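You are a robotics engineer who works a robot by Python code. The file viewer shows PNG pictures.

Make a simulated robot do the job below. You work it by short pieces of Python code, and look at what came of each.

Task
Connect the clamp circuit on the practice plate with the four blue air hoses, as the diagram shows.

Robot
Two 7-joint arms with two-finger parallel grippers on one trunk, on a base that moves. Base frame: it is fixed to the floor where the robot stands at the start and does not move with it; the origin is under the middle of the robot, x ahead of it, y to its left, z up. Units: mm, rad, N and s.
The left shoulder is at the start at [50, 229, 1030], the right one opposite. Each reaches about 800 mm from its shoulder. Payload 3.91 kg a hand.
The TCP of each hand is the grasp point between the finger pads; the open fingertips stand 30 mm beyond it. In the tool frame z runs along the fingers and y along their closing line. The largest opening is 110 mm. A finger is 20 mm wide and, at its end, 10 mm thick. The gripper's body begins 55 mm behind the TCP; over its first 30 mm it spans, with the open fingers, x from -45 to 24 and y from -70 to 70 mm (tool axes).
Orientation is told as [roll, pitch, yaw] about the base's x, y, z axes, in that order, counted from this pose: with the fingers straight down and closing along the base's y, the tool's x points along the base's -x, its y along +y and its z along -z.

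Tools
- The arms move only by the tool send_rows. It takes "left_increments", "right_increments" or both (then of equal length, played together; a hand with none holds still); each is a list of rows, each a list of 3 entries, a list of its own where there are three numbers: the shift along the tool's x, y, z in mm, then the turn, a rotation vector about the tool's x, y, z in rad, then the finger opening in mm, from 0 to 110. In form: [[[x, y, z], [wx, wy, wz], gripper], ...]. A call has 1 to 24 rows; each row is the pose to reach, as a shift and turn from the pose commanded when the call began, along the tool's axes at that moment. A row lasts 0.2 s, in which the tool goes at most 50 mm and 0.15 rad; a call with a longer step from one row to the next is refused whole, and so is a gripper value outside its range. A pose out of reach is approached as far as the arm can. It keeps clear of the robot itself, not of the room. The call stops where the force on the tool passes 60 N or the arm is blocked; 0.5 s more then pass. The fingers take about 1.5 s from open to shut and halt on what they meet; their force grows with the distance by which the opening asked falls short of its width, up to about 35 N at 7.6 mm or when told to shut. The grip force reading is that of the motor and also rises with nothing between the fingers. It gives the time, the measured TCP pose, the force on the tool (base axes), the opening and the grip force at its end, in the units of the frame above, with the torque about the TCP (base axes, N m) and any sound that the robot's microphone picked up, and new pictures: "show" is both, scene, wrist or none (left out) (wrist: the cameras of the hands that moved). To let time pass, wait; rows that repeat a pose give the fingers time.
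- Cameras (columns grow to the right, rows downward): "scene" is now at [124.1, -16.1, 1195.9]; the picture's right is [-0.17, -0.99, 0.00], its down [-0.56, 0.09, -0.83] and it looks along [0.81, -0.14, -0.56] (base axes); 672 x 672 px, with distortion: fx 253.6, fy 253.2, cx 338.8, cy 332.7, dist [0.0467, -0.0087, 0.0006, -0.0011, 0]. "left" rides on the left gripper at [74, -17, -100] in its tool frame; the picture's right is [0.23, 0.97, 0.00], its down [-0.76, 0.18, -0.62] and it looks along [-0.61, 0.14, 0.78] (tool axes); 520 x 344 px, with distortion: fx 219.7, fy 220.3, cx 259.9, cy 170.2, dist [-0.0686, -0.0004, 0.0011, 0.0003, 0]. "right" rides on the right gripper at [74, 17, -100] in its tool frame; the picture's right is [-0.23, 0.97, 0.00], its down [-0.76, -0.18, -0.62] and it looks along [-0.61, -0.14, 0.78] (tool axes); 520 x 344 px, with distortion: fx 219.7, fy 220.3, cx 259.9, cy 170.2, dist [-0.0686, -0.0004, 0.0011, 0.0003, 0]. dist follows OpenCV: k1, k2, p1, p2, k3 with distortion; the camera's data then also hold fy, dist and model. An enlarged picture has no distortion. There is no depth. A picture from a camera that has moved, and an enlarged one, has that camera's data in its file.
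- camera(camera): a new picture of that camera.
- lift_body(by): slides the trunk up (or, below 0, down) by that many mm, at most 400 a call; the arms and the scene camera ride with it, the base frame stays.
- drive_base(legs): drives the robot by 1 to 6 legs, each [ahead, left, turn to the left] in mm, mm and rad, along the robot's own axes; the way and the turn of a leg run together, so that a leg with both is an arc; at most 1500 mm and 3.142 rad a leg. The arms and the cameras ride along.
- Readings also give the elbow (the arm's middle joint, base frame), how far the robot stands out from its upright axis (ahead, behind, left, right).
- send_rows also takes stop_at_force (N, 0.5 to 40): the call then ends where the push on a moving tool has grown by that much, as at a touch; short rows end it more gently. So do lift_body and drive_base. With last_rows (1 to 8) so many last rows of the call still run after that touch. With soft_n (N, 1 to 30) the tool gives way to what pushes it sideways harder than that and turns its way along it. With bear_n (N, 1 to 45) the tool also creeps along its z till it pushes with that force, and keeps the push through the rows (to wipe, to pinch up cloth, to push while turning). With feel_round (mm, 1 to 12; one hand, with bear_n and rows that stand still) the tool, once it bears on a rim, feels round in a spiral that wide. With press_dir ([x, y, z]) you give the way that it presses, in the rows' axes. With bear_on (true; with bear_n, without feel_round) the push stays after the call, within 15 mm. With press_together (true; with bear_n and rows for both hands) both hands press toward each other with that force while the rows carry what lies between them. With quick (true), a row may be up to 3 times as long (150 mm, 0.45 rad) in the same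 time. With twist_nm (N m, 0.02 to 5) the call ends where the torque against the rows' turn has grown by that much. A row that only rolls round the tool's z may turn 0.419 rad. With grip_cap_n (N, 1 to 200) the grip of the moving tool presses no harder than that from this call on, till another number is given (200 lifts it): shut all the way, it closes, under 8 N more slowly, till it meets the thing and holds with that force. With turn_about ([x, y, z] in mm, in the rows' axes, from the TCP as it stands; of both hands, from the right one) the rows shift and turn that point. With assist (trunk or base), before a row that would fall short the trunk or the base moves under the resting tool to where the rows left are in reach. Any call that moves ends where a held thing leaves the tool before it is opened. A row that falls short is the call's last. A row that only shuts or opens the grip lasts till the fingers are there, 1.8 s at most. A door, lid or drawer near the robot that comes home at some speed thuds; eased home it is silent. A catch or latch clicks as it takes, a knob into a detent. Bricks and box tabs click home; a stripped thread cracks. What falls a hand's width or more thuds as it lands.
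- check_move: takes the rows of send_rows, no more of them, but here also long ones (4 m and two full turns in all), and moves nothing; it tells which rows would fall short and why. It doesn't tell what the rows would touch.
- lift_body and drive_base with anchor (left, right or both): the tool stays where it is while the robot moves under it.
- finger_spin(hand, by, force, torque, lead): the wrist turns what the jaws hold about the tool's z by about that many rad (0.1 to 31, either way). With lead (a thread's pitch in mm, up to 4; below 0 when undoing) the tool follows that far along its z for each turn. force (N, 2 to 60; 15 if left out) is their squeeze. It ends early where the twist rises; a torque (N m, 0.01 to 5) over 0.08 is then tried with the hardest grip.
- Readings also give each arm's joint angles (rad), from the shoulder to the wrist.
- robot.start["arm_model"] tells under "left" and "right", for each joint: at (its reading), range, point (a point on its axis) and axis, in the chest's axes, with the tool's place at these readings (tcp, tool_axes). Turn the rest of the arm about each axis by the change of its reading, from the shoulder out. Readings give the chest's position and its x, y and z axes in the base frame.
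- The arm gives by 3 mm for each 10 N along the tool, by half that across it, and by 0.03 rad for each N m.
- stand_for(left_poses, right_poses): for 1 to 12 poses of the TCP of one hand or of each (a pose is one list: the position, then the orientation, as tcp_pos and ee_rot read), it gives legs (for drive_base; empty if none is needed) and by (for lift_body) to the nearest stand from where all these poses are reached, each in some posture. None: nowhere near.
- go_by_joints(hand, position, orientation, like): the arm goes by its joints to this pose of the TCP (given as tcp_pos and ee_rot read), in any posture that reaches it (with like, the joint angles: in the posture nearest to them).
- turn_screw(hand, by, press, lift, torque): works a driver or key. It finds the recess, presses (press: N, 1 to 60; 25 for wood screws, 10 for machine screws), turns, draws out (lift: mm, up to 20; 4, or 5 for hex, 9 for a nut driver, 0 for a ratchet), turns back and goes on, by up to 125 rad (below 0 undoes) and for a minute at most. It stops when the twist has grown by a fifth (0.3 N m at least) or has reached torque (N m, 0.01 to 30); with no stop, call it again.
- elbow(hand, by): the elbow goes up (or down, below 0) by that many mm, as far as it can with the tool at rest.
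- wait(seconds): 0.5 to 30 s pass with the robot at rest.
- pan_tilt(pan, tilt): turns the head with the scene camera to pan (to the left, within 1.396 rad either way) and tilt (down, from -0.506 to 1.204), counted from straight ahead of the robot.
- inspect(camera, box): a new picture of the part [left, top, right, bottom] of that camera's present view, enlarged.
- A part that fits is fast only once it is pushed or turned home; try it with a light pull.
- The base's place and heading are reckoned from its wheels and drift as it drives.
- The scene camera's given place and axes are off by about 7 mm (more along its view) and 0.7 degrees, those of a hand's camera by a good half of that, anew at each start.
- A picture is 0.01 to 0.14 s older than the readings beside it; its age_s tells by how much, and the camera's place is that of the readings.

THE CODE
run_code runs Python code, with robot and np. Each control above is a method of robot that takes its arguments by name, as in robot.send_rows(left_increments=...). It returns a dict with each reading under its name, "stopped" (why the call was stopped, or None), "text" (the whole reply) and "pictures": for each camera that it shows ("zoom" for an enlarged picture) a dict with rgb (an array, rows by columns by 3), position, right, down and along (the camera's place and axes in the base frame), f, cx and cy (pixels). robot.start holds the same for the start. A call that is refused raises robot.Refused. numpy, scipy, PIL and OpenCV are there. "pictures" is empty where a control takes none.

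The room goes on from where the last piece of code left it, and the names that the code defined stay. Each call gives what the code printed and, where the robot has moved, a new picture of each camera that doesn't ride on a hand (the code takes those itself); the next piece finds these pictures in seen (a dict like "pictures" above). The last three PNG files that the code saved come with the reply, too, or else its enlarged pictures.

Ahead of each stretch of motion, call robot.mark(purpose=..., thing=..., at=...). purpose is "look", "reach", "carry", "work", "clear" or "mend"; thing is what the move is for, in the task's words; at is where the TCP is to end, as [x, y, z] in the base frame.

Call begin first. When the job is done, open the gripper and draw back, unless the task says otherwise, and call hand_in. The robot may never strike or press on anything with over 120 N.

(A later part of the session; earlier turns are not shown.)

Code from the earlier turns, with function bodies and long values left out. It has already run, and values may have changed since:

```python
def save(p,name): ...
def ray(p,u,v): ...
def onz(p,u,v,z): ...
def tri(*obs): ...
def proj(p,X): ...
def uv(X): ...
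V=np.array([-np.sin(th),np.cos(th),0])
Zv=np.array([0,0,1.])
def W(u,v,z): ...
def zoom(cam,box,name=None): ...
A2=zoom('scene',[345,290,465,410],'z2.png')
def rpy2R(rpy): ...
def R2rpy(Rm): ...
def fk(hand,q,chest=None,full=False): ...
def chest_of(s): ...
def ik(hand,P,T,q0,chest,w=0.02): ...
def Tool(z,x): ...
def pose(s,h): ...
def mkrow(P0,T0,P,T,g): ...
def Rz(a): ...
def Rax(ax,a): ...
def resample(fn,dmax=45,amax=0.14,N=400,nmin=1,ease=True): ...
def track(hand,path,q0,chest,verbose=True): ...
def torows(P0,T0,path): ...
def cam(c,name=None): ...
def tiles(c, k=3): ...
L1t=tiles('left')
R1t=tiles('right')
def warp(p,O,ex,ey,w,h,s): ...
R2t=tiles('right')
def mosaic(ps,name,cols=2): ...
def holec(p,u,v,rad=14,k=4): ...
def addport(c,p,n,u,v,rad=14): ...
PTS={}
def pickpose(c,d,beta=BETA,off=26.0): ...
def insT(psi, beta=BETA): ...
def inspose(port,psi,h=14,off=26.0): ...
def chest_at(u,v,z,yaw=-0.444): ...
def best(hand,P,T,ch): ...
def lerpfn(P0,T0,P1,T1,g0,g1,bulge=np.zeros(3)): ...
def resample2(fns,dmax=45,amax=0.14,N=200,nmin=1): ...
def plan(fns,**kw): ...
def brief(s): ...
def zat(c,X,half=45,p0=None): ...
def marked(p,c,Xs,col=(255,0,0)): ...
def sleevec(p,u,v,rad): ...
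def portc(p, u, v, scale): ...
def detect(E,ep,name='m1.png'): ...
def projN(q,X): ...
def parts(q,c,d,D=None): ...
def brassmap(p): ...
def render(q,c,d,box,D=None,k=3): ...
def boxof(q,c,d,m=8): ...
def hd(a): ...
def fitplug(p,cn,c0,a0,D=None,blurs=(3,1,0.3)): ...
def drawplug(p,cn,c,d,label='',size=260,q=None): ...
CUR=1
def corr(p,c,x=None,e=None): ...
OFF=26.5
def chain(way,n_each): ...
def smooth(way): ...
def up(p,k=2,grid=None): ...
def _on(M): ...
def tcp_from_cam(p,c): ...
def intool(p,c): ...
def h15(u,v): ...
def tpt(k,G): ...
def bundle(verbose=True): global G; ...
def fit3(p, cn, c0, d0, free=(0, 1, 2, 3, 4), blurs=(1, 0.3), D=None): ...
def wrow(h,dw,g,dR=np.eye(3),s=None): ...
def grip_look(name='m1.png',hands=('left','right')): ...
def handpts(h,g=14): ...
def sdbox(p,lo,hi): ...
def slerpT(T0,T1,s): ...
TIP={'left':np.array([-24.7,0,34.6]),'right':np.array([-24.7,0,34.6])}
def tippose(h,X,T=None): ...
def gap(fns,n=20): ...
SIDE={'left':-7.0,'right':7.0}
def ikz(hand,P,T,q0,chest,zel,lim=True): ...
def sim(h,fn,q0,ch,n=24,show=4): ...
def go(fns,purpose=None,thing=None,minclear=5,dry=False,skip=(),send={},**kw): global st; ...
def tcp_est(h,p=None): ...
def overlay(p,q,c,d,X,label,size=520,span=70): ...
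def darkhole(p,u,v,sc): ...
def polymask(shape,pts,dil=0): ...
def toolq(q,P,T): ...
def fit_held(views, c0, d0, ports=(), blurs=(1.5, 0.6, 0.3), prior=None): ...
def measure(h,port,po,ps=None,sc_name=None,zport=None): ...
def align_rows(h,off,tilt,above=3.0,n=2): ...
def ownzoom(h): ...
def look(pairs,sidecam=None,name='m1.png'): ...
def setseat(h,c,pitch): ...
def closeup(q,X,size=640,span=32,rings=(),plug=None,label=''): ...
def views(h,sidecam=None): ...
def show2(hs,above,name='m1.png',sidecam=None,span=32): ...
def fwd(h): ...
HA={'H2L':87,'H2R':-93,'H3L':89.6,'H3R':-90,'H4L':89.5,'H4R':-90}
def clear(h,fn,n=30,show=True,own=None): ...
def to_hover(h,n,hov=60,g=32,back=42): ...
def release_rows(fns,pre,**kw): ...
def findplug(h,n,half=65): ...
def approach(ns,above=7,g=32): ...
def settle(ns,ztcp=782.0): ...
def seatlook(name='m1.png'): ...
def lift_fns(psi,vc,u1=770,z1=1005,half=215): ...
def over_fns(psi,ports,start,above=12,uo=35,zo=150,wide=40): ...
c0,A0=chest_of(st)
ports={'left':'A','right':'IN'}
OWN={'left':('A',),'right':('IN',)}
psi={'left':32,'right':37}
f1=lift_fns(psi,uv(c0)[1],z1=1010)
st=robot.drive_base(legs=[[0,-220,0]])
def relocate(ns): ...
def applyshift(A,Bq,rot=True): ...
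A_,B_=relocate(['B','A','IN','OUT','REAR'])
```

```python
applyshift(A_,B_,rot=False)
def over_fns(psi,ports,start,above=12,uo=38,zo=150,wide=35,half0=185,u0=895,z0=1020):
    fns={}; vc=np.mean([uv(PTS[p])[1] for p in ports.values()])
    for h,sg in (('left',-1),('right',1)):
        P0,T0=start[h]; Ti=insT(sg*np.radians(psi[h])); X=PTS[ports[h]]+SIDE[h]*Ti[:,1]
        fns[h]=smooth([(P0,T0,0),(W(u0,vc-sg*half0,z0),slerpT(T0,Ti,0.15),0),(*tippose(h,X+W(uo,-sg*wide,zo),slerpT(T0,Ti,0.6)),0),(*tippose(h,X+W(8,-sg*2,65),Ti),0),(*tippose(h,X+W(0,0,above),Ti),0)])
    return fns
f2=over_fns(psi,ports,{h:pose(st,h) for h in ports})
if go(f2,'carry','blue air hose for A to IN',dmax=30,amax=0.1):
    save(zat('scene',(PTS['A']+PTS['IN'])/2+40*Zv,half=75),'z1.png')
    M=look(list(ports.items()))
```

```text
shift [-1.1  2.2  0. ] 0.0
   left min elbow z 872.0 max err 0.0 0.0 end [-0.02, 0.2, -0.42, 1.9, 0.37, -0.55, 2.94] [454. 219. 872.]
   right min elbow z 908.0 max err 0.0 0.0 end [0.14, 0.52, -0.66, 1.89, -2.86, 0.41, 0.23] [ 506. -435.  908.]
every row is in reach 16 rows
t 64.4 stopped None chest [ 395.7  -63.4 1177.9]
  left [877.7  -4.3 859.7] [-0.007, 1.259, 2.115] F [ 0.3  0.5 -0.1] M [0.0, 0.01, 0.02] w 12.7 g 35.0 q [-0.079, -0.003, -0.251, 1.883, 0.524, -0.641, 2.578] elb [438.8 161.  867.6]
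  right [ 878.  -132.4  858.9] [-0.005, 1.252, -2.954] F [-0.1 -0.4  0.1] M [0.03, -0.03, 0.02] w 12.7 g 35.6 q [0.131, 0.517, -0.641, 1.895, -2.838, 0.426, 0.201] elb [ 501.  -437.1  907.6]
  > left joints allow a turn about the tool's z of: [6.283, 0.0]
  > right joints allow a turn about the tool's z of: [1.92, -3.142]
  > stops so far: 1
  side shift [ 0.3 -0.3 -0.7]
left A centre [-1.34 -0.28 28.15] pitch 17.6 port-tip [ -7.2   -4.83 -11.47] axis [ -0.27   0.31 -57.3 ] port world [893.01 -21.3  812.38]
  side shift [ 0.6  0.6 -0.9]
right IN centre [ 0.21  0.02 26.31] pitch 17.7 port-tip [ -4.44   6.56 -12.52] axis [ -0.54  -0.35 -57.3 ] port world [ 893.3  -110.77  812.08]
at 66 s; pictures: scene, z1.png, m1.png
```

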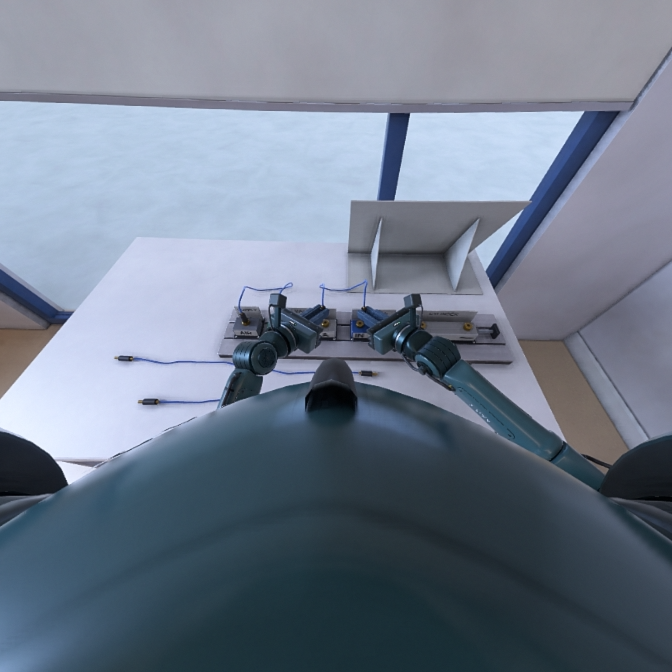

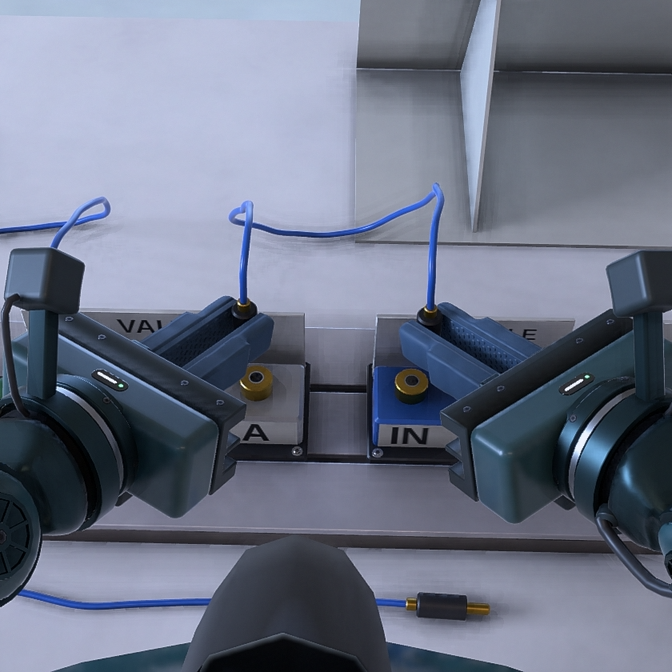

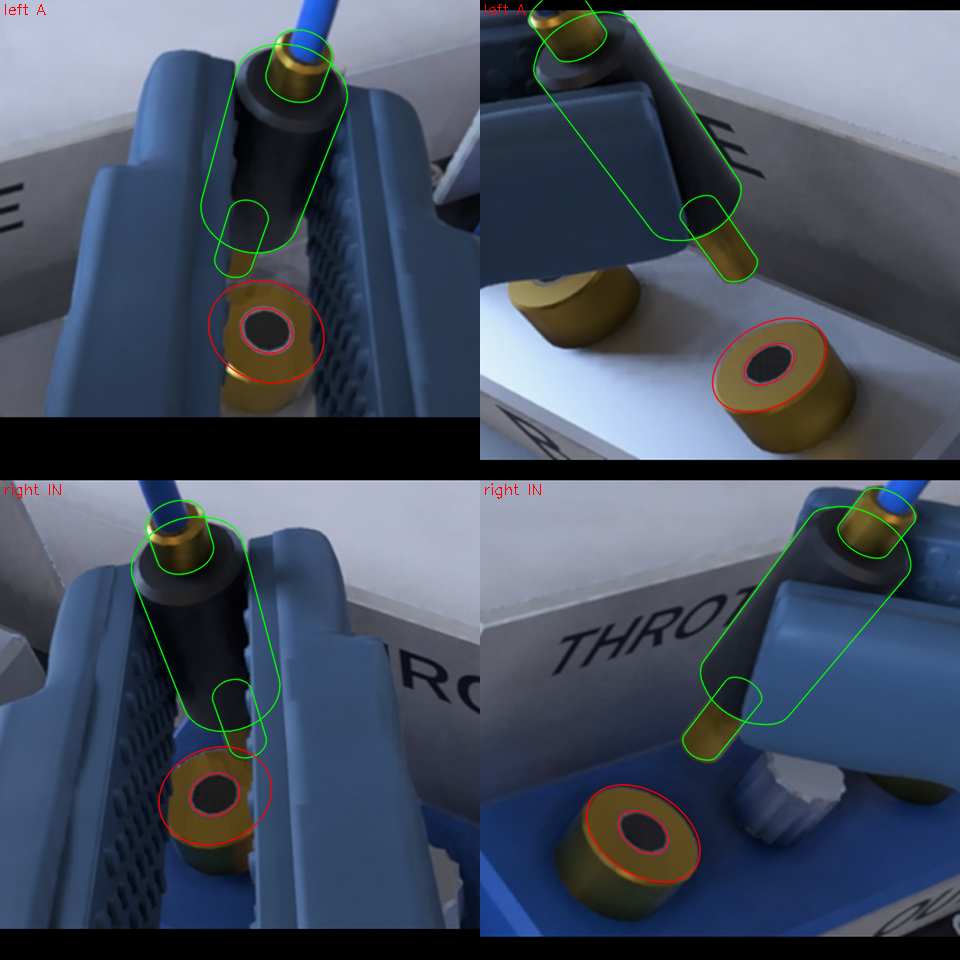

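```python
print('knob top',uv(tri((corr(A2,'scene'),233,293),(corr(R1t[1],'right'),299,324),(corr(L1t[0],'left'),312,89),(corr(R2t[4],'right'),207,255))[0]))
robot.mark(purpose='carry',thing='hose plugs over A and IN',at=(pose(st,'left')[0]+M['left'][0]+3*Zv).tolist())
st=robot.send_rows(**{h+'_increments':align_rows(h,*M[h][:2],n=2) for h in M}); brief(st)
def ringscore(q,X,up_,maskfn):
    pass
show2(('left','right'),(3,3))
```

```text
knob top [ 894.3 -149.   814.2]
t 66.8 stopped None chest [ 395.3  -63.7 1178.3]
  left [869.2  -8.6 850. ] [0.014, 1.261, 2.138] F [-0.1 -0.  -0.4] M [0.0, 0.01, -0.01] w 12.7 g 34.2 q [-0.108, -0.002, -0.264, 1.878, 0.532, -0.606, 2.566] elb [426.8 157.9 867.3]
  right [ 871.9 -124.6  848.2] [0.005, 1.269, -2.946] F [ 0.2 -0.1  0.1] M [-0.01, 0.0, 0.0] w 12.7 g 34.5 q [0.08, 0.457, -0.607, 1.871, -2.826, 0.393, 0.108] elb [ 489.3 -417.8  895.9]
  > left joints allow a turn about the tool's z of: [6.283, 0.0]
  > right joints allow a turn about the tool's z of: [1.745, -3.142]
  > stops so far: 1
at 67 s; pictures: scene, m1.png
```

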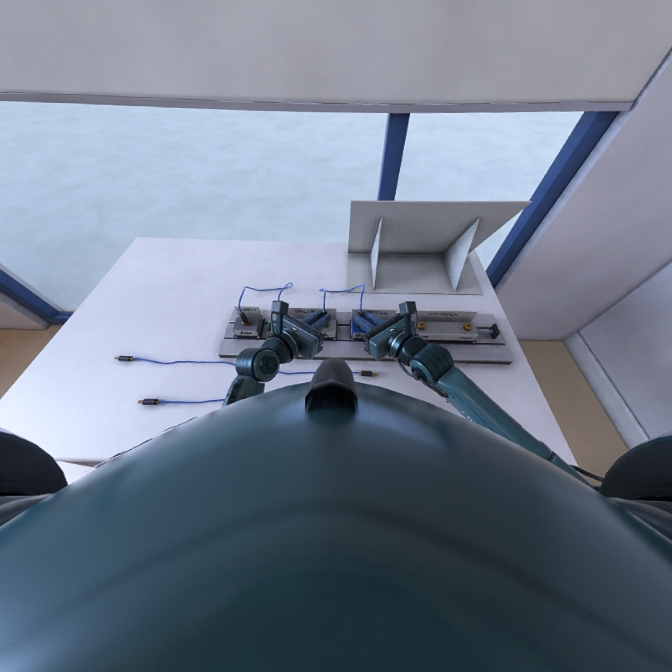

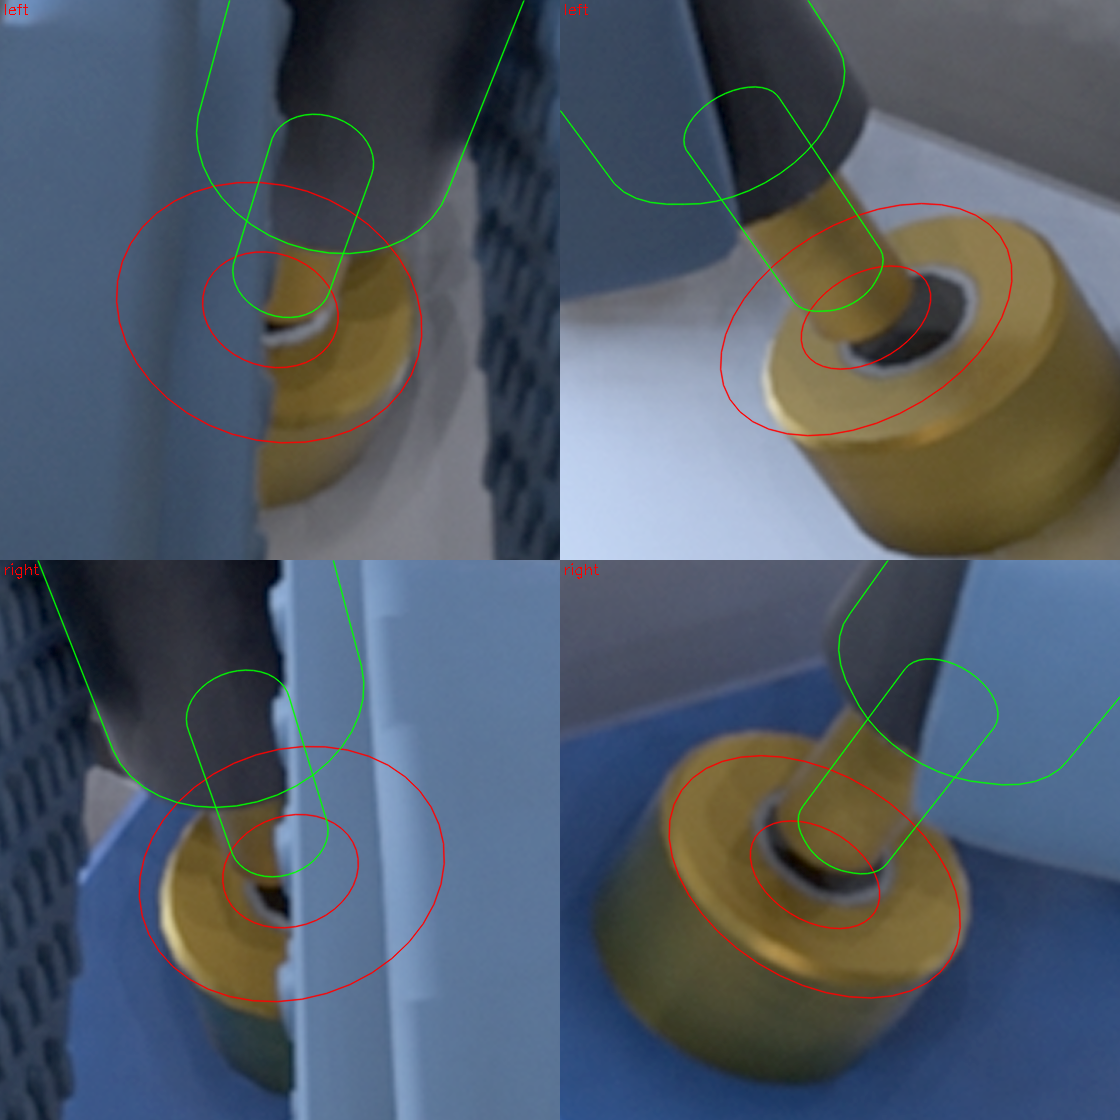

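```python
def solve_off(h,d_own,d_side,above=3,scale=17.5,sidecam=None):
    qo,qs,P,T=views(h,sidecam); X=TIP[h]-above*(T.T@Zv); J=[]
    for q in (qo,qs):
        sc=q['f']/((X-q['position'])@q['along'])
        J.append(np.array([(proj(q,X+e)-proj(q,X)) for e in np.eye(3)]).T/sc*scale)
    J=np.vstack(J); b=np.r_[d_own,d_side]; x=np.linalg.lstsq(J,b,rcond=None)[0]
    off=T@x-above*Zv; print(h,'port-tip',uv(off).round(2),'resid px',(J@x-b).round(1)); return off
offL=solve_off('left',(-6,-23),(15,-30)); offR=solve_off('right',(22,-1),(25,-19))
```

```text
left port-tip [ 1.5 -0.1 -2.3] resid px [-1.5 -4.6 -1.8  4.4]
right port-tip [ 0.2 -1.6 -2.2] resid px [ 0.2 -0.4  0.1  0.4]
at 67 s; pictures: 294_zoom.png, 295_zoom.png, 297_zoom.png
```

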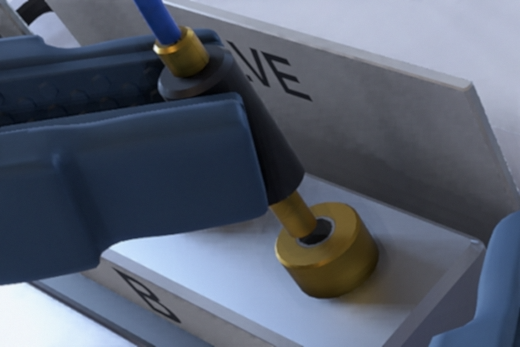

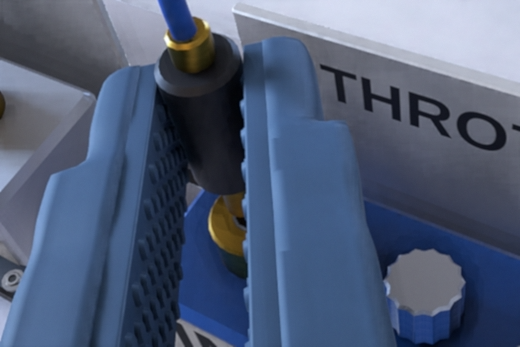

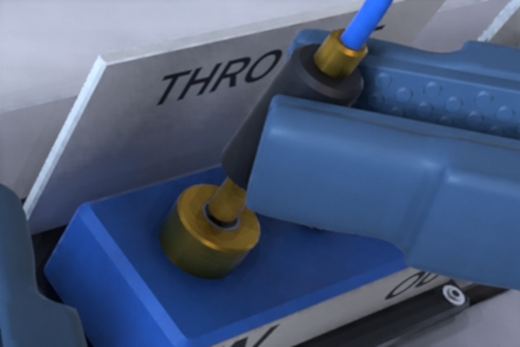

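```python
def press_rows(h,off,extra=8.0):
    f=fwd(h); lat=off*[1,1,0]; gap_=-off[2]; rows=[]
    seq=[(min(0.5,gap_-1),0),(gap_+1,0),(gap_+4,0),(gap_+7.5,-.3),(gap_+11,-.6),(gap_+14.5,-.9),(gap_+12+extra-2.5,-1.1),(gap_+12+extra,-1.2)]
    return [wrow(h,lat-d*Zv+k*f,0) for d,k in seq]
robot.mark(purpose='work',thing='press hose plugs into ports A and IN',at=(pose(st,'left')[0]-14.3*Zv).tolist())
z0={h:st[h+'_tcp_pos'][2] for h in ports}
st=robot.send_rows(left_increments=press_rows('left',offL,8.5),right_increments=press_rows('right',offR,8.5),stop_at_force=22); brief(st)
print({h:round(z0[h]-st[h+'_tcp_pos'][2],1) for h in z0})
show2(('left','right'),(-12,-12),span=40)
```

```text
t 68.8 stopped None chest [ 393.1  -63.4 1177.2]
  left [869.1  -8.  839.5] [-0.02, 1.293, 2.114] F [ 0.9  0.7 13.8] M [-0.3, -0.3, 0.05] w 12.7 g 34.6 q [-0.112, 0.021, -0.283, 1.827, 0.579, -0.51, 2.525] elb [426.4 167.3 867.6]
  right [ 871.4 -126.1  833.6] [0.013, 1.288, -2.938] F [-0.5 -1.2  9.4] M [0.05, -0.19, -0.01] w 12.7 g 34.8 q [0.016, 0.372, -0.515, 1.815, -2.628, 0.353, -0.192] elb [ 472.2 -395.5  885.1]
  > left joints allow a turn about the tool's z of: [6.283, 0.0]
  > right joints allow a turn about the tool's z of: [1.396, -3.142]
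  > heard: snap
  > stops so far: 1
{'left': 10.5, 'right': 14.6}
at 69 s; pictures: scene, m1.png
```

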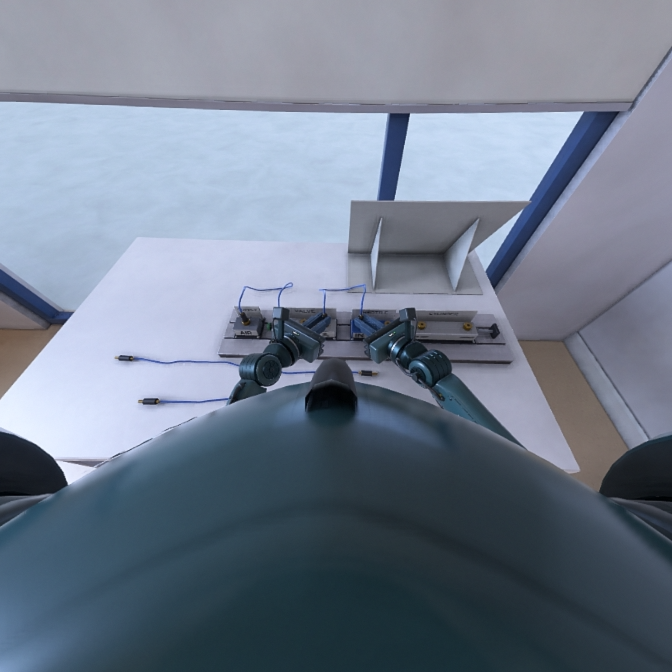

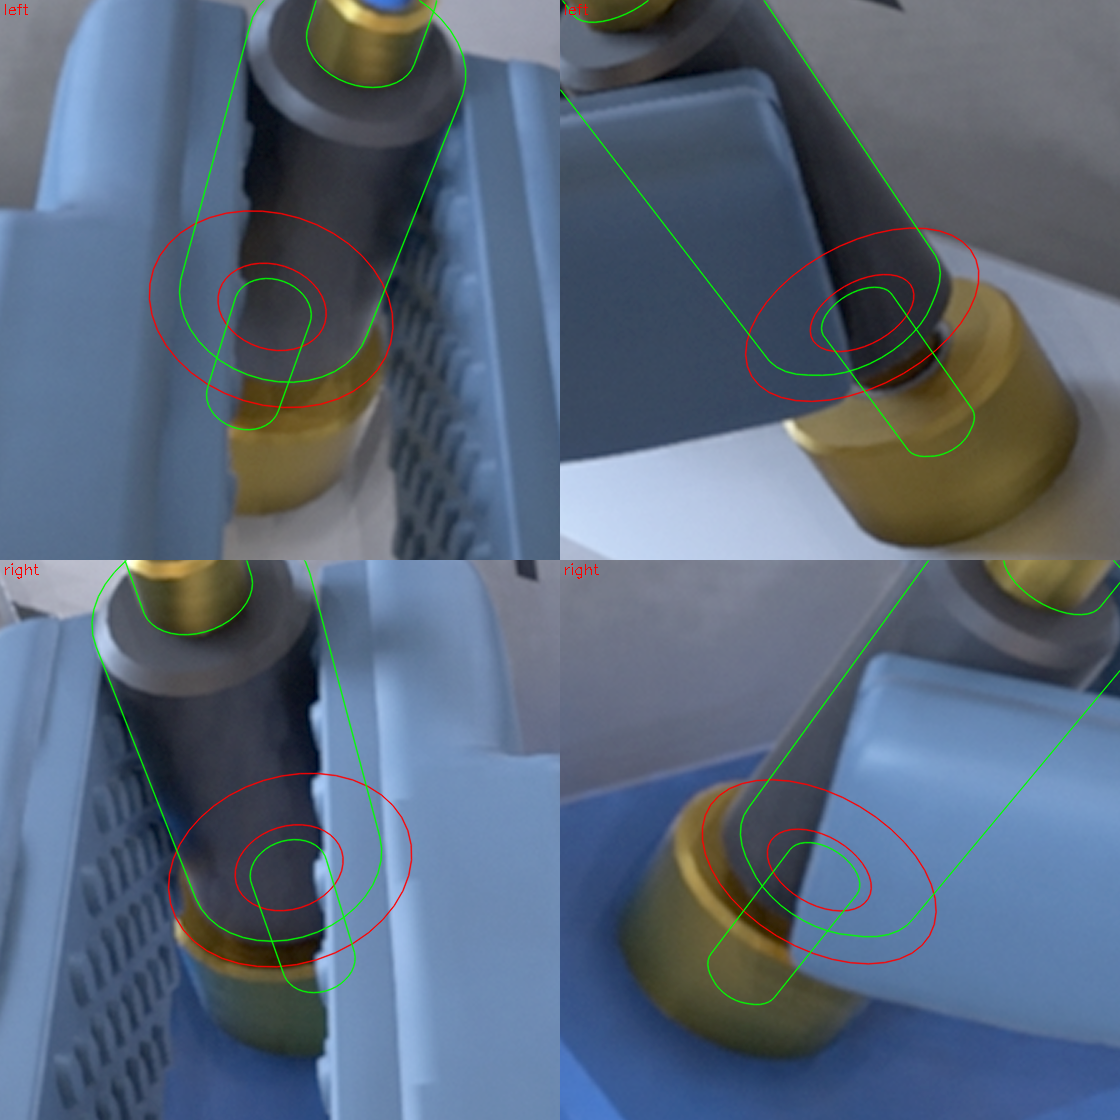

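```python
st=robot.send_rows(left_increments=[wrow('left',-d*Zv,0) for d in (2,4,5.5,7)],stop_at_force=12); brief(st)
print({h:round(z0[h]-st[h+'_tcp_pos'][2],1) for h in z0})
show2(('left',),(-12,),span=40)
```

```text
t 69.9 stopped None chest [ 392.4  -63.2 1177.5]
  left [869.7  -8.2 833.8] [-0.015, 1.295, 2.118] F [-5.   1.1 20.4] M [-0.27, -0.13, -0.04] w 12.7 g 34.7 q [-0.108, 0.03, -0.288, 1.812, 0.599, -0.494, 2.517] elb [430.3 167.8 867.2]
  right [ 871.4 -126.1  833.4] [0.019, 1.289, -2.935] F [1.5 1.1 8.1] M [0.08, -0.21, -0.01] w 12.7 g 34.4 q [0.016, 0.372, -0.515, 1.813, -2.63, 0.353, -0.192] elb [ 472.2 -395.5  885.1]
  > left joints allow a turn about the tool's z of: [6.283, 0.0]
  > heard: snap
  > stops so far: 1
{'left': 16.2, 'right': 14.8}
at 70 s; pictures: scene, m1.png
```

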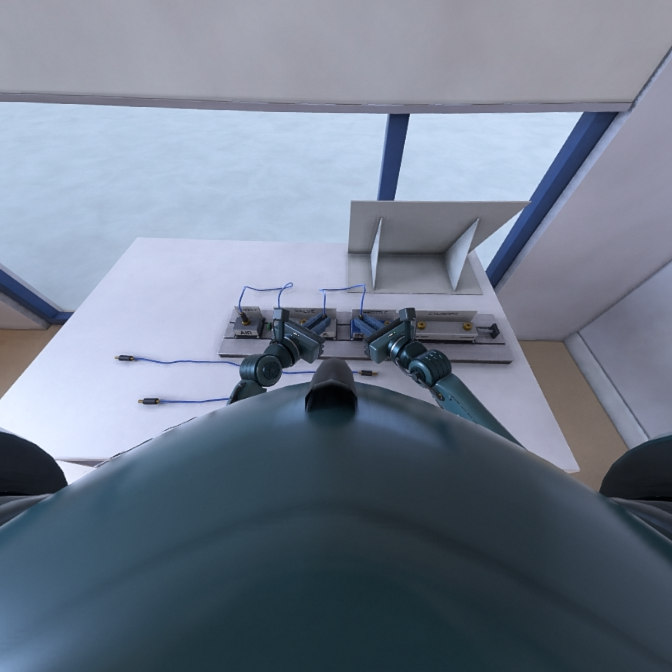

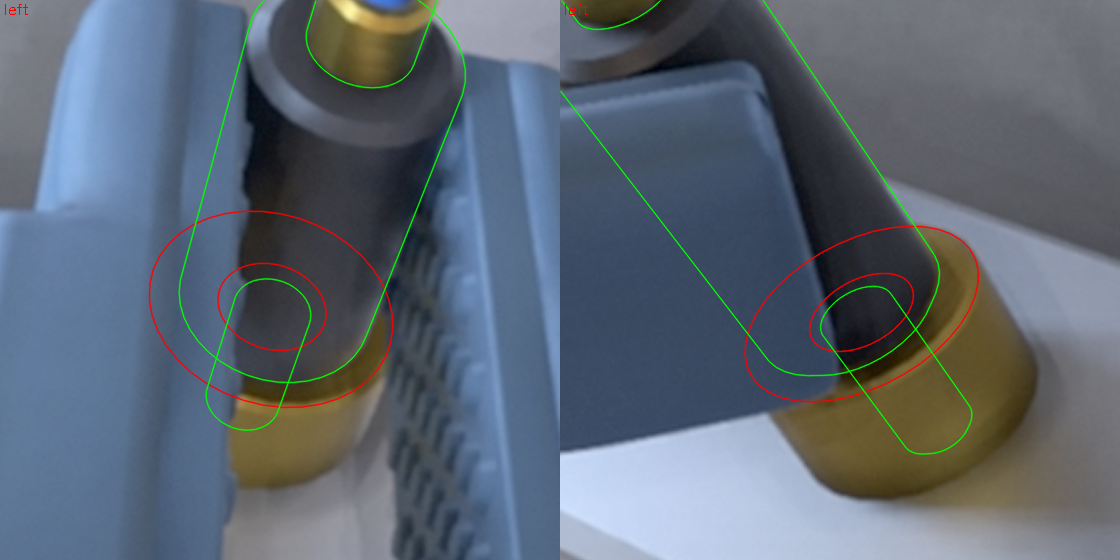

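```python
robot.mark(purpose='work',thing='light pull on the plugs in A and IN',at=(pose(st,'left')[0]+1*Zv).tolist())
fl,fr=fwd('left'),fwd('right')
st=robot.send_rows(left_increments=[wrow('left',d*Zv+1*fl,0) for d in (8,14.5,18)],right_increments=[wrow('right',d*Zv+1*fr,0) for d in (5,9,11.5)]); brief(st)
show2(('left','right'),(-12,-12),span=40)
```

```text
t 70.8 stopped None chest [ 396.1  -63.5 1176.2]
  left [871.2  -9.2 834.3] [-0.011, 1.254, 2.116] F [ 3.4 -0.3 -6.4] M [0.03, -0.01, 0.03] w 12.7 g 34.9 q [-0.11, 0.0, -0.267, 1.838, 0.545, -0.567, 2.538] elb [427.1 161.9 867.7]
  right [ 873.9 -125.8  834.2] [-0.008, 1.258, -2.954] F [-1.4  0.5 -6.9] M [0.01, 0.23, 0.01] w 12.7 g 34.8 q [-0.005, 0.326, -0.461, 1.836, -2.587, 0.436, -0.276] elb [ 468.9 -383.7  877.4]
  > left joints allow a turn about the tool's z of: [6.283, 0.0]
  > right joints allow a turn about the tool's z of: [1.222, -3.142]
  > stops so far: 1
at 71 s; pictures: scene, m1.png
```

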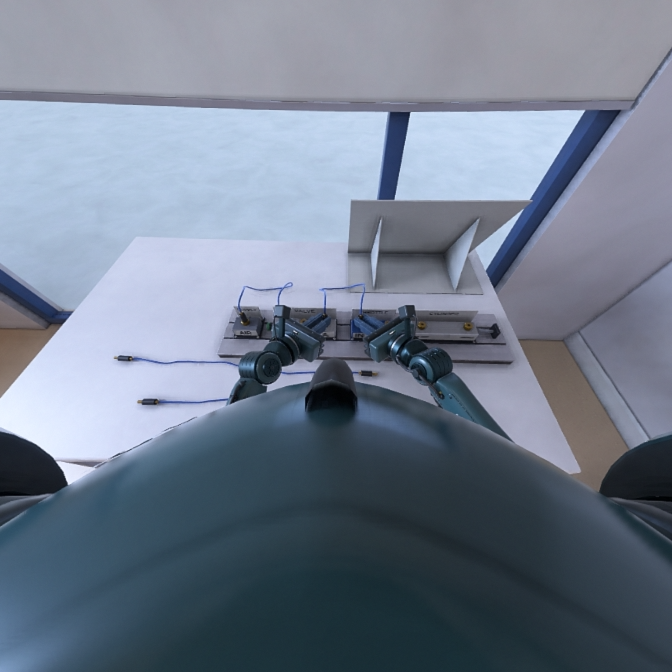

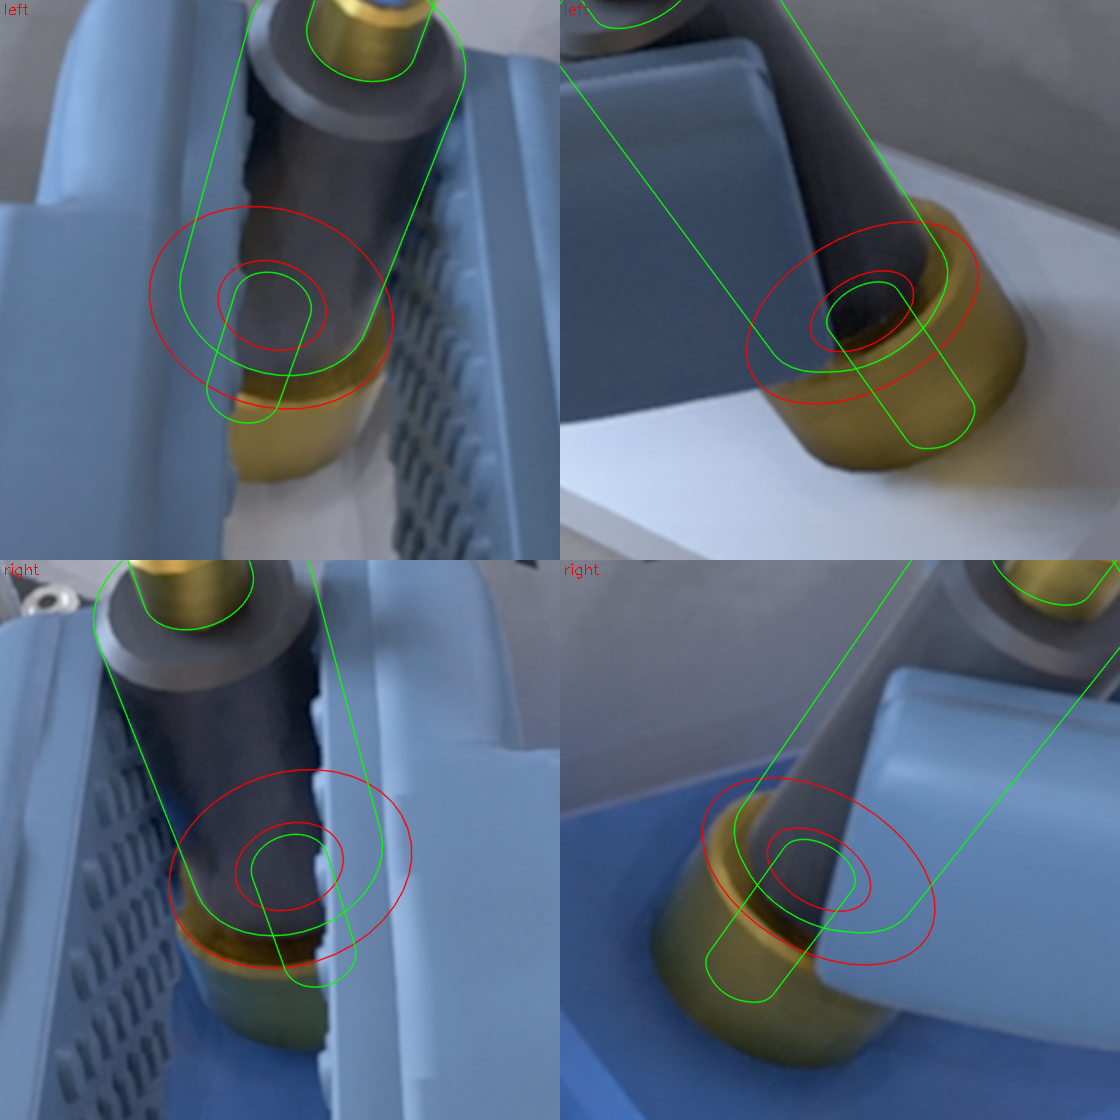

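```python
PLUGGED=['AIR','P','A','IN']
def to_hover(h,n,hov=60,g=32,back=48,mid=W(-25,0,30),g0=26):
    P0,T0=pose(st,h); P,T=pickpose(PTS[n],hd(np.radians(HA[n])),off=OFF); Ph=P-hov*T[:,2]; P1=P0-back*T0[:,2]
    return smooth([(P0,T0,g0),(P1,T0,g0+2),(P1*0.45+Ph*0.55+mid,slerpT(T0,T,0.55),g),(Ph,T,g)])
def release_and_reach(ns,pre,thing,dry=False,**kw):
    global st,OWN
    fns={h:to_hover(h,n,**kw) for h,n in ns.items()}; ok=True
    for h in fns:
        b=clear(h,fns[h],show=False); print(h,{k:v for k,v in b.items() if v[0]<40})
        o=sim(h,fns[h],st[h+'_joint angles'],chest_of(st),n=24,show=0)
        P,T=pickpose(PTS[ns[h]],hd(np.radians(HA[ns[h]])),off=OFF); sim(h,lerpfn(*fns[h](1)[:2],P,T,0,0),o[-1,:7],chest_of(st),n=4,show=0)
        if ((o[:,11]<850)&(o[:,9]>510)).any() or o[:,7].max()>1.5 or any(v[0]<4 and v[1]>0.05 for v in b.values()): ok=False
    print('gap',gap(fns))
    a=release_rows(fns,pre,dmax=40,amax=0.13); c=robot.check_move(**a)['text'].strip(); print(c,len(a['left_increments']),ok)
    if ok and c=='every row is in reach' and not dry:
        robot.mark(purpose='reach',thing=thing,at=fns['left'](1)[0].tolist())
        st=robot.send_rows(**a); brief(st); OWN={}; return True
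    return False
NS={'left':'H2L','right':'H2R'}
if release_and_reach(NS,{'left':3.5,'right':3.5},'third blue air hose, both plugs'):
    mosaic([cam('left'),cam('right')],'m1.png'); save(zat('scene',PTS['B']+30*Zv,half=85),'z1.png')
    fns,ok=approach(NS,above=8)
```

```text
left {'plate': (39.8, 0.0), 'blocks': (11.4, 0.0), 'signs': (11.8, 0.0), 'P': (25.3, 0.0), 'B': (14.1, 0.0)}
   left min elbow z 867.0 max err 0.0 0.0 end [0.34, 1.05, -0.39, 1.6, 0.77, -1.62, 1.71] [ 509.  432. 1029.]
   left min elbow z 1012.0 max err 0.0 0.0 end [0.31, 0.98, -0.43, 1.43, 0.71, -1.46, 1.65] [ 511.  421. 1012.]
right {'plate': (39.1, 0.0), 'blocks': (6.1, 0.0), 'signs': (9.0, 0.0), 'OUT': (21.1, 0.07), 'knob': (3.0, 0.03)}
   right min elbow z 882.0 max err 0.0 0.0 end [0.92, 0.2, -1.32, 1.64, -2.27, 2.01, -0.2] [ 698. -330.  994.]
   right min elbow z 978.0 max err 0.0 0.0 end [0.85, 0.25, -1.38, 1.58, -2.34, 1.87, -0.25] [ 683. -345.  978.]
gap 42.841231504932075
every row is in reach 19 True
t 75.3 stopped None chest [ 395.1  -63.  1177.1]
  left [810.1 450.  838.2] [-0.004, -0.308, 1.063] F [-0.6 -1.2  0.1] M [0.0, -0.04, -0.03] w 31.5 g 0.0 q [0.342, 1.056, -0.41, 1.583, 0.785, -1.595, 1.709] elb [ 510.1  434.6 1033.5]
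  right [ 780.6 -101.5  839.9] [0.015, -0.312, -2.085] F [ 0.8 -0.6  0.7] M [-0.02, -0.02, 0.0] w 31.5 g 0.0 q [0.925, 0.201, -1.332, 1.646, -2.267, 1.993, -0.188] elb [ 699.1 -329.2  996.2]
  > left joints allow a turn about the tool's z of: [4.887, -2.793]
  > right joints allow a turn about the tool's z of: [3.142, -2.967]
  > stops so far: 1
H2L [810.2 475.8 757.3] 87.3 0.018 in tool [ 3.   2.1 84.4]
H2R [ 779.6 -126.6  757.3] -93.0 0.019 in tool [-0.4 -1.1 86. ]
at 75 s; pictures: scene, m1.png, z1.png, m2.png
```

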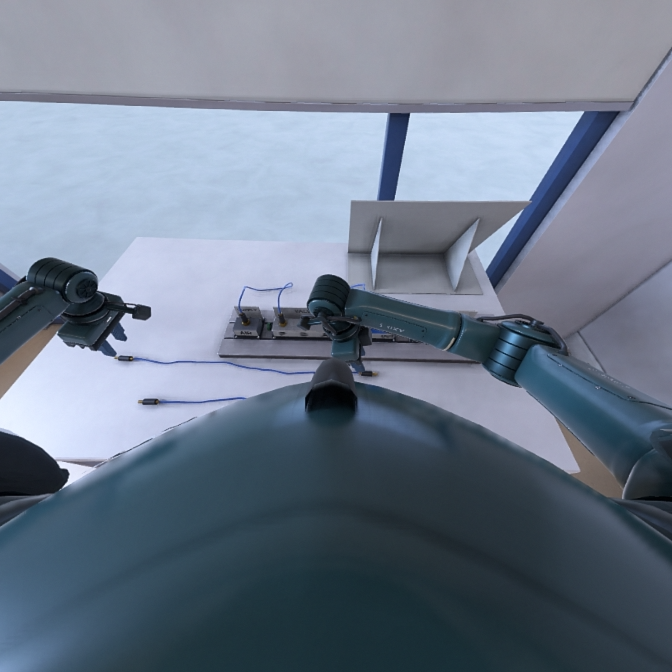

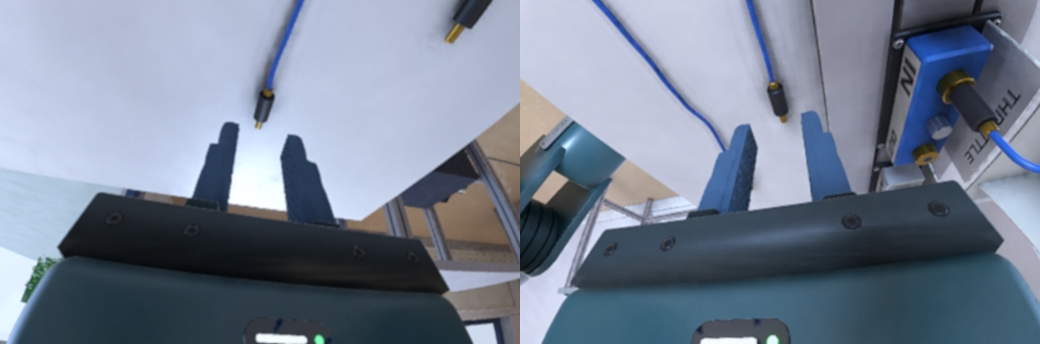

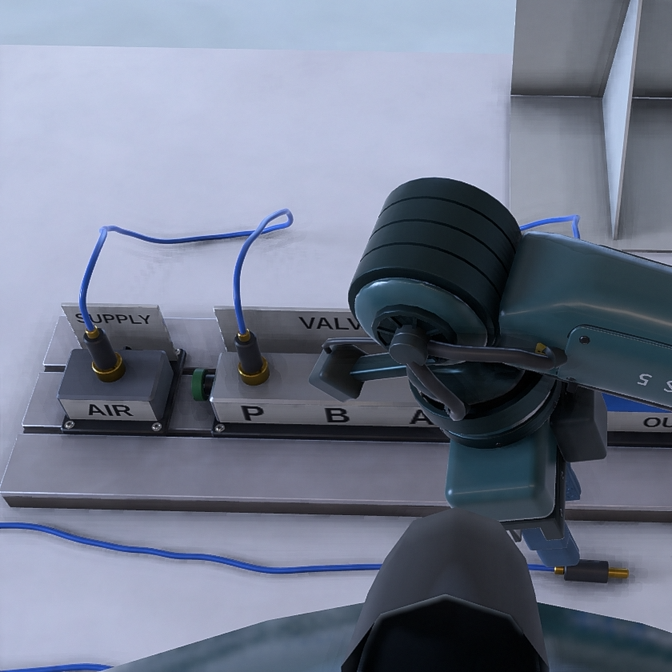

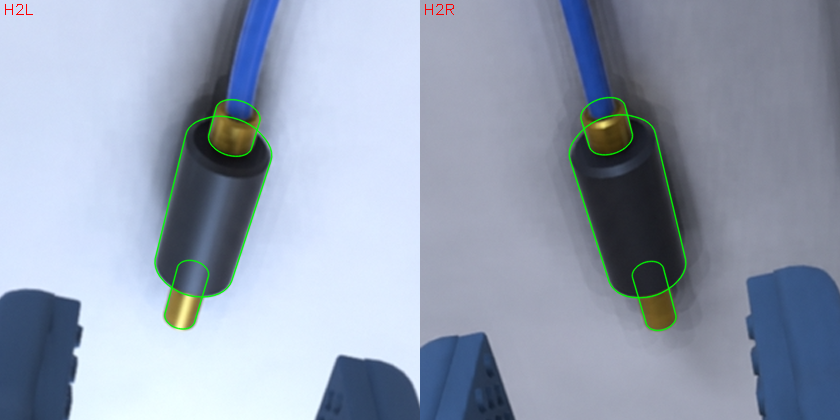

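```python
if ok and go(fns,'reach','third blue air hose, both plugs',minclear=3,dmax=22):
    a_,ok=settle(NS,781.8)
    if ok and all(np.linalg.norm(a_[k][-1][0])<14 for k in a_):
        st=robot.send_rows(**a_); brief(st); seatlook()
```

```text
left min elbow z 1017.0 max err 0.0 0.0 end [0.32, 1.0, -0.45, 1.45, 0.73, -1.48, 1.67] [ 510.  424. 1017.]
   right min elbow z 983.0 max err 0.0 0.0 end [0.87, 0.25, -1.38, 1.59, -2.32, 1.88, -0.24] [ 685. -345.  983.]
every row is in reach 3 rows
t 76.3 stopped None chest [ 395.2  -63.  1177.2]
  left [809.7 463.8 790.6] [-0.001, -0.313, 1.071] F [-0.4  0.2  0.4] M [0.0, 0.0, 0.01] w 31.5 g 0.0 q [0.319, 0.998, -0.449, 1.449, 0.724, -1.473, 1.679] elb [ 511.6  421.6 1017.5]
  right [ 779.  -119.4  791.1] [-0.002, -0.313, -2.079] F [-0.1 -0.5  0.3] M [-0.02, 0.0, 0.01] w 31.5 g 0.0 q [1.011, 0.264, -1.557, 1.593, -2.161, 1.765, -0.147] elb [ 707.  -348.9 1016.3]
  > left joints allow a turn about the tool's z of: [4.887, -2.618]
  > right joints allow a turn about the tool's z of: [3.316, -2.967]
  > stops so far: 1
H2L [808.6 475.3 757.3] 87.2 0.058 in tool [ 1.   0.7 34.2]
  shift [-0.6  1.4 -8.3] [ 0.1  0.1 -0.2]
H2R [ 778.1 -128.4  757.3] -92.9 0.019 in tool [ 2.4 -0.7 34.9]
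  shift [-0.8 -0.3 -9.4] [-0.1 -0.   0.2]
t 77.5 stopped None chest [ 395.   -63.1 1177.2]
  left [807.7 466.2 781.8] [-0.002, -0.312, 1.063] F [0.3 0.1 1.2] M [-0.01, 0.03, -0.01] w 12.3 g 35.0 q [0.311, 0.993, -0.452, 1.436, 0.719, -1.45, 1.669] elb [ 508.5  421.1 1013.1]
  right [ 778.4 -121.   782.8] [0.0, -0.312, -2.071] F [ 0.1 -0.5  3.6] M [-0.02, -0.01, 0.02] w 12.6 g 35.0 q [0.998, 0.262, -1.569, 1.581, -2.176, 1.747, -0.154] elb [ 707.1 -349.6 1012.6]
  > left joints allow a turn about the tool's z of: [4.887, -2.618]
  > right joints allow a turn about the tool's z of: [3.316, -2.967]
  > stops so far: 1
left seat [-0.32 -0.31 26.1 ] 18.0
right seat [ 0.64 -0.03 26.41] 17.4
at 78 s; pictures: scene, m1.png
```

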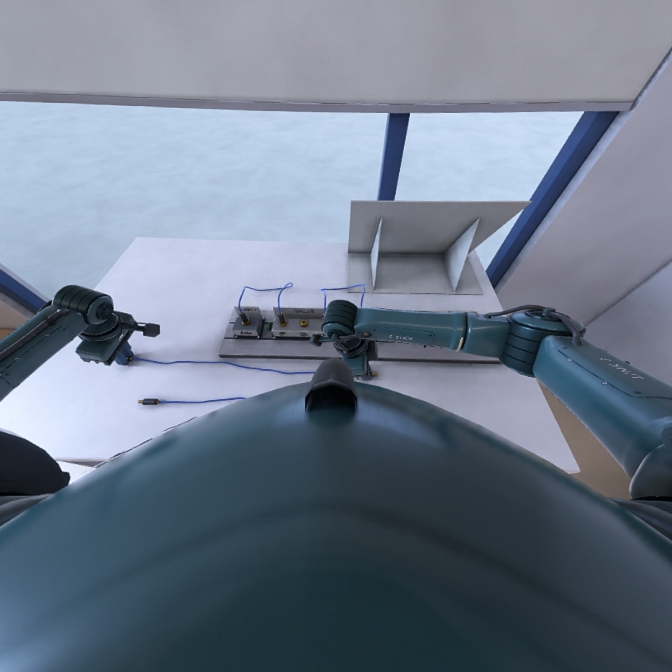

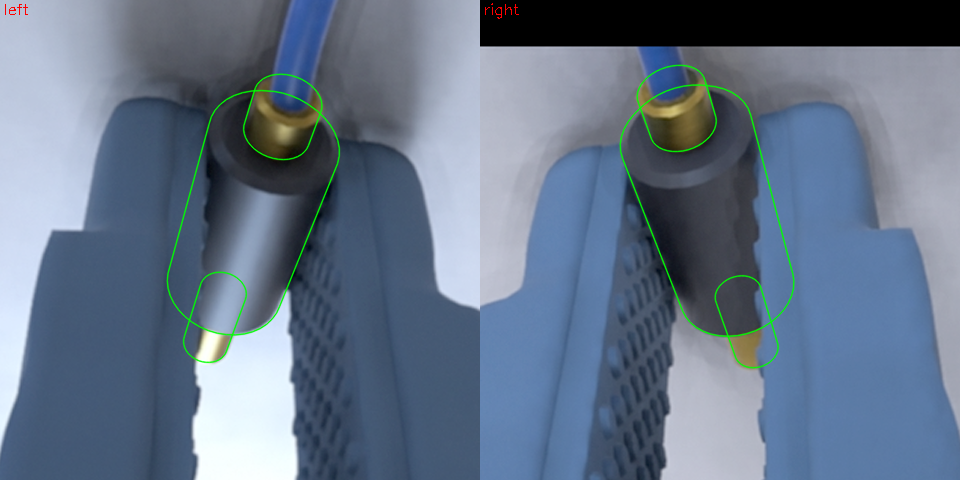

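```python
c0,A0=chest_of(st); ports={'left':'OUT','right':'REAR'}; OWN={'left':('OUT',),'right':('REAR',)}
psi={'left':32,'right':37}
def seated_fn(h,f):
    P,T,_=f(1); return lerpfn(P-SIDE[h]*T[:,1],T,P-SIDE[h]*T[:,1]-25*Zv,T,26,26)
for dv in (-100,-150):
    print('drive',dv)
    d=A0[:,1]*dv; f1=lift_fns(psi,uv(c0)[1]+(-226-(uv(c0)[1]+dv))*0.3,z1=1020)
    f2=over_fns(psi,ports,{h:(f1[h](1)[0]+d,f1[h](1)[1]) for h in f1},uo=25,z0=1030)
    for h in f1:
        print('     lift',{k:v for k,v in clear(h,f1[h],show=False).items() if v[0]<30})
        o=sim(h,f1[h],st[h+'_joint angles'],(c0,A0),n=12,show=0); o=sim(h,f2[h],o[-1,:7],(c0+d,A0),n=16,show=0)
        fn=seated_fn(h,f2[h]); o=sim(h,fn,o[-1,:7],(c0+d,A0),n=3,show=0)
        print('     ',{k:v for k,v in clear(h,f2[h],show=False).items() if v[0]<30},{k:v for k,v in clear(h,fn,n=4,show=False).items() if v[0]<30})
        n='H3'+h[0].upper(); P,T=pickpose(PTS[n],hd(np.radians(HA[n])),off=OFF)
        o=sim(h,smooth([(*fn(1)[:2],0),(P-60*T[:,2],T,0),(P,T,0)]),o[-1,:7],(c0+d,A0),n=16,show=0)
        sg=-1 if h=='left' else 1; Ti=insT(sg*np.radians(22 if h=='left' else 30)); X=PTS['B' if h=='left' else 'FRONT']
        o=sim(h,smooth([(P,T,0),(W(770,-176-sg*215,1020),slerpT(T,Ti,.5),0),(*tippose(h,X+80*Zv,Ti),0),(*tippose(h,X-12*Zv,Ti),0)]),o[-1,:7],(c0+d,A0),n=20,show=0)
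```

```text
drive -100
     lift {'table': (0.1, 0.0)}
   left min elbow z 974.0 max err 0.0 0.0 end [0.49, 0.7, -0.24, 2.41, 1.08, -1.87, 2.92] [568. 364. 974.]
   left min elbow z 867.0 max err 0.0 0.0 end [-0.01, 0.02, -0.48, 1.83, 0.18, -0.56, 2.98] [458.  65. 867.]
   left min elbow z 867.0 max err 0.0 0.0 end [-0.02, 0.02, -0.49, 1.76, 0.17, -0.48, 2.97] [453.  64. 867.]
      {'signs': (16.8, 1.0), 'IN': (22.0, 0.86), 'knob': (26.7, 1.0)} {'blocks': (11.6, 1.0), 'signs': (10.8, 1.0), 'IN': (23.3, 1.0), 'knob': (4.0, 1.0)}
   left min elbow z 876.0 max err 0.0 0.0 end [-0.14, 1.38, -0.42, 1.82, 0.9, -1.21, 2.04] [ 447.  370. 1109.]
   left min elbow z 880.0 max err 0.0 0.0 end [-0.18, 0.34, -0.13, 1.9, 0.7, -0.44, 2.73] [409. 166. 885.]
     lift {'table': (1.2, 0.0), 'plate': (17.3, 0.0), 'blocks': (29.8, 0.0)}
   right min elbow z 1019.0 max err 0.0 0.0 end [1.01, 1.4, -0.94, 2.38, -1.69, 1.2, -0.15] [ 517. -593. 1151.]
   right min elbow z 948.0 max err 0.0 0.0 end [0.16, 0.75, -0.69, 1.91, -2.84, 0.28, 0.39] [ 506. -593.  948.]
   right min elbow z 937.0 max err 0.0 0.0 end [0.12, 0.7, -0.69, 1.85, -2.86, 0.23, 0.35] [ 499. -582.  937.]
      {'blocks': (28.8, 1.0), 'signs': (15.4, 1.0), 'FRONT': (27.5, 1.0)} {'blocks': (6.9, 1.0), 'signs': (10.0, 1.0), 'FRONT': (20.6, 1.0)}
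   right min elbow z 959.0 max err 0.0 0.0 end [0.86, 0.34, -1.56, 1.86, -2.29, 1.86, -0.03] [ 678. -472.  982.]
   right min elbow z 979.0 max err 0.0 0.0 end [-0.04, 0.91, -0.51, 1.85, -2.86, 0.08, 0.49] [ 464. -630.  979.]
drive -150
     lift {'table': (0.1, 0.0)}
   left min elbow z 980.0 max err 0.0 0.0 end [0.45, 0.75, -0.19, 2.4, 1.12, -1.84, 2.89] [557. 377. 980.]
   left min elbow z 870.0 max err 0.0 0.0 end [-0.02, 0.16, -0.43, 1.89, 0.33, -0.55, 2.95] [455.  59. 870.]
   left min elbow z 869.0 max err 0.0 0.0 end [-0.04, 0.16, -0.45, 1.82, 0.33, -0.47, 2.93] [450.  57. 869.]
      {'signs': (16.8, 1.0), 'IN': (22.2, 0.86), 'knob': (26.7, 1.0)} {'blocks': (11.6, 1.0), 'signs': (10.8, 1.0), 'IN': (23.3, 1.0), 'knob': (4.0, 1.0)}
   left min elbow z 890.0 max err 0.0 0.0 end [-0.16, 1.44, -0.43, 1.69, 1.0, -1.09, 1.92] [ 449.  323. 1128.]
   left min elbow z 907.0 max err 0.0 0.0 end [-0.19, 0.55, -0.14, 1.87, 0.89, -0.34, 2.73] [411. 175. 912.]
     lift {'table': (1.2, 0.0), 'plate': (17.3, 0.0), 'blocks': (29.8, 0.0)}
   right min elbow z 1019.0 max err 0.0 0.0 end [1.0, 1.34, -0.92, 2.4, -1.73, 1.24, -0.09] [ 533. -588. 1141.]
   right min elbow z 913.0 max err 0.0 0.0 end [0.13, 0.56, -0.66, 1.91, -2.86, 0.4, 0.26] [ 505. -595.  913.]
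   right min elbow z 904.0 max err 0.0 0.0 end [0.09, 0.51, -0.65, 1.84, -2.86, 0.34, 0.19] [ 495. -582.  904.]
      {'blocks': (28.8, 1.0), 'signs': (15.4, 1.0), 'FRONT': (27.5, 1.0)} {'blocks': (6.9, 1.0), 'signs': (10.0, 1.0), 'FRONT': (20.6, 1.0)}
   right min elbow z 916.0 max err 0.0 0.0 end [0.88, 0.18, -1.58, 1.74, -2.26, 1.87, 0.01] [ 689. -473.  980.]
   right min elbow z 943.0 max err 0.0 0.0 end [-0.04, 0.75, -0.5, 1.89, -2.86, 0.21, 0.36] [ 463. -645.  943.]
at 78 s; pictures: none, as the robot has not moved
```

```python
f1=lift_fns(psi,-76,z1=1020)
if go(f1,'carry','blue air hose for OUT to REAR',skip=('table',),dmax=40,amax=0.12):
    robot.mark(purpose='carry',thing='blue air hose for OUT to REAR',at=(pose(st,'left')[0]-120*V).tolist())
    st=robot.drive_base(legs=[[0,-120,0]]); brief(st)
    A_,B_=relocate(['B','OUT','REAR','FRONT'])
    mosaic([cam('left'),cam('right')],'m1.png')
```

```text
left min elbow z 976.0 max err 0.0 0.0 end [0.48, 0.72, -0.22, 2.41, 1.1, -1.86, 2.91] [564. 369. 976.]
   right min elbow z 1017.0 max err 0.0 0.0 end [1.0, 1.38, -0.92, 2.39, -1.71, 1.22, -0.12] [ 523. -591. 1147.]
every row is in reach 12 rows
t 80.5 stopped None chest [ 395.1  -63.7 1175.1]
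  left [ 769.4  138.8 1019.4] [-0.251, 0.453, 1.482] F [ 0.4 -0.5 -0.3] M [0.03, 0.0, -0.02] w 12.3 g 34.7 q [0.501, 0.787, -0.269, 2.407, 1.133, -1.798, 2.944] elb [562.5 386.5 991.9]
  right [ 770.  -290.1 1019.1] [0.21, 0.462, -2.421] F [ 1.2 -0.1  0.5] M [0.0, 0.0, 0.01] w 12.6 g 35.2 q [1.061, 1.384, -0.99, 2.4, -1.716, 1.208, -0.105] elb [ 525.7 -592.9 1148.8]
  > left joints allow a turn about the tool's z of: [6.109, -0.175]
  > right joints allow a turn about the tool's z of: [3.142, -2.793]
  > stops so far: 1
t 82.3 stopped None chest [ 397.2 -187.  1175.4]
  left [ 772.2   15.4 1018.6] [-0.252, 0.454, 1.48] F [ 0.5  0.1 -0.5] M [0.04, 0.01, -0.01] w 12.3 g 34.9 q [0.501, 0.787, -0.269, 2.407, 1.133, -1.798, 2.943] elb [567.1 261.1 989.9]
  right [ 771.1 -414.3 1017.9] [0.208, 0.464, -2.423] F [-0.2 -0.9 -1.1] M [0.03, 0.0, 0.0] w 12.6 g 34.7 q [1.058, 1.388, -0.991, 2.4, -1.716, 1.203, -0.106] elb [ 524.7 -718.1 1148.9]
  > stops so far: 1
  B [0.4 0.9 0. ]
  FRONT [0.6 0.8 0. ]
at 82 s; pictures: scene, m3.png, m1.png
```

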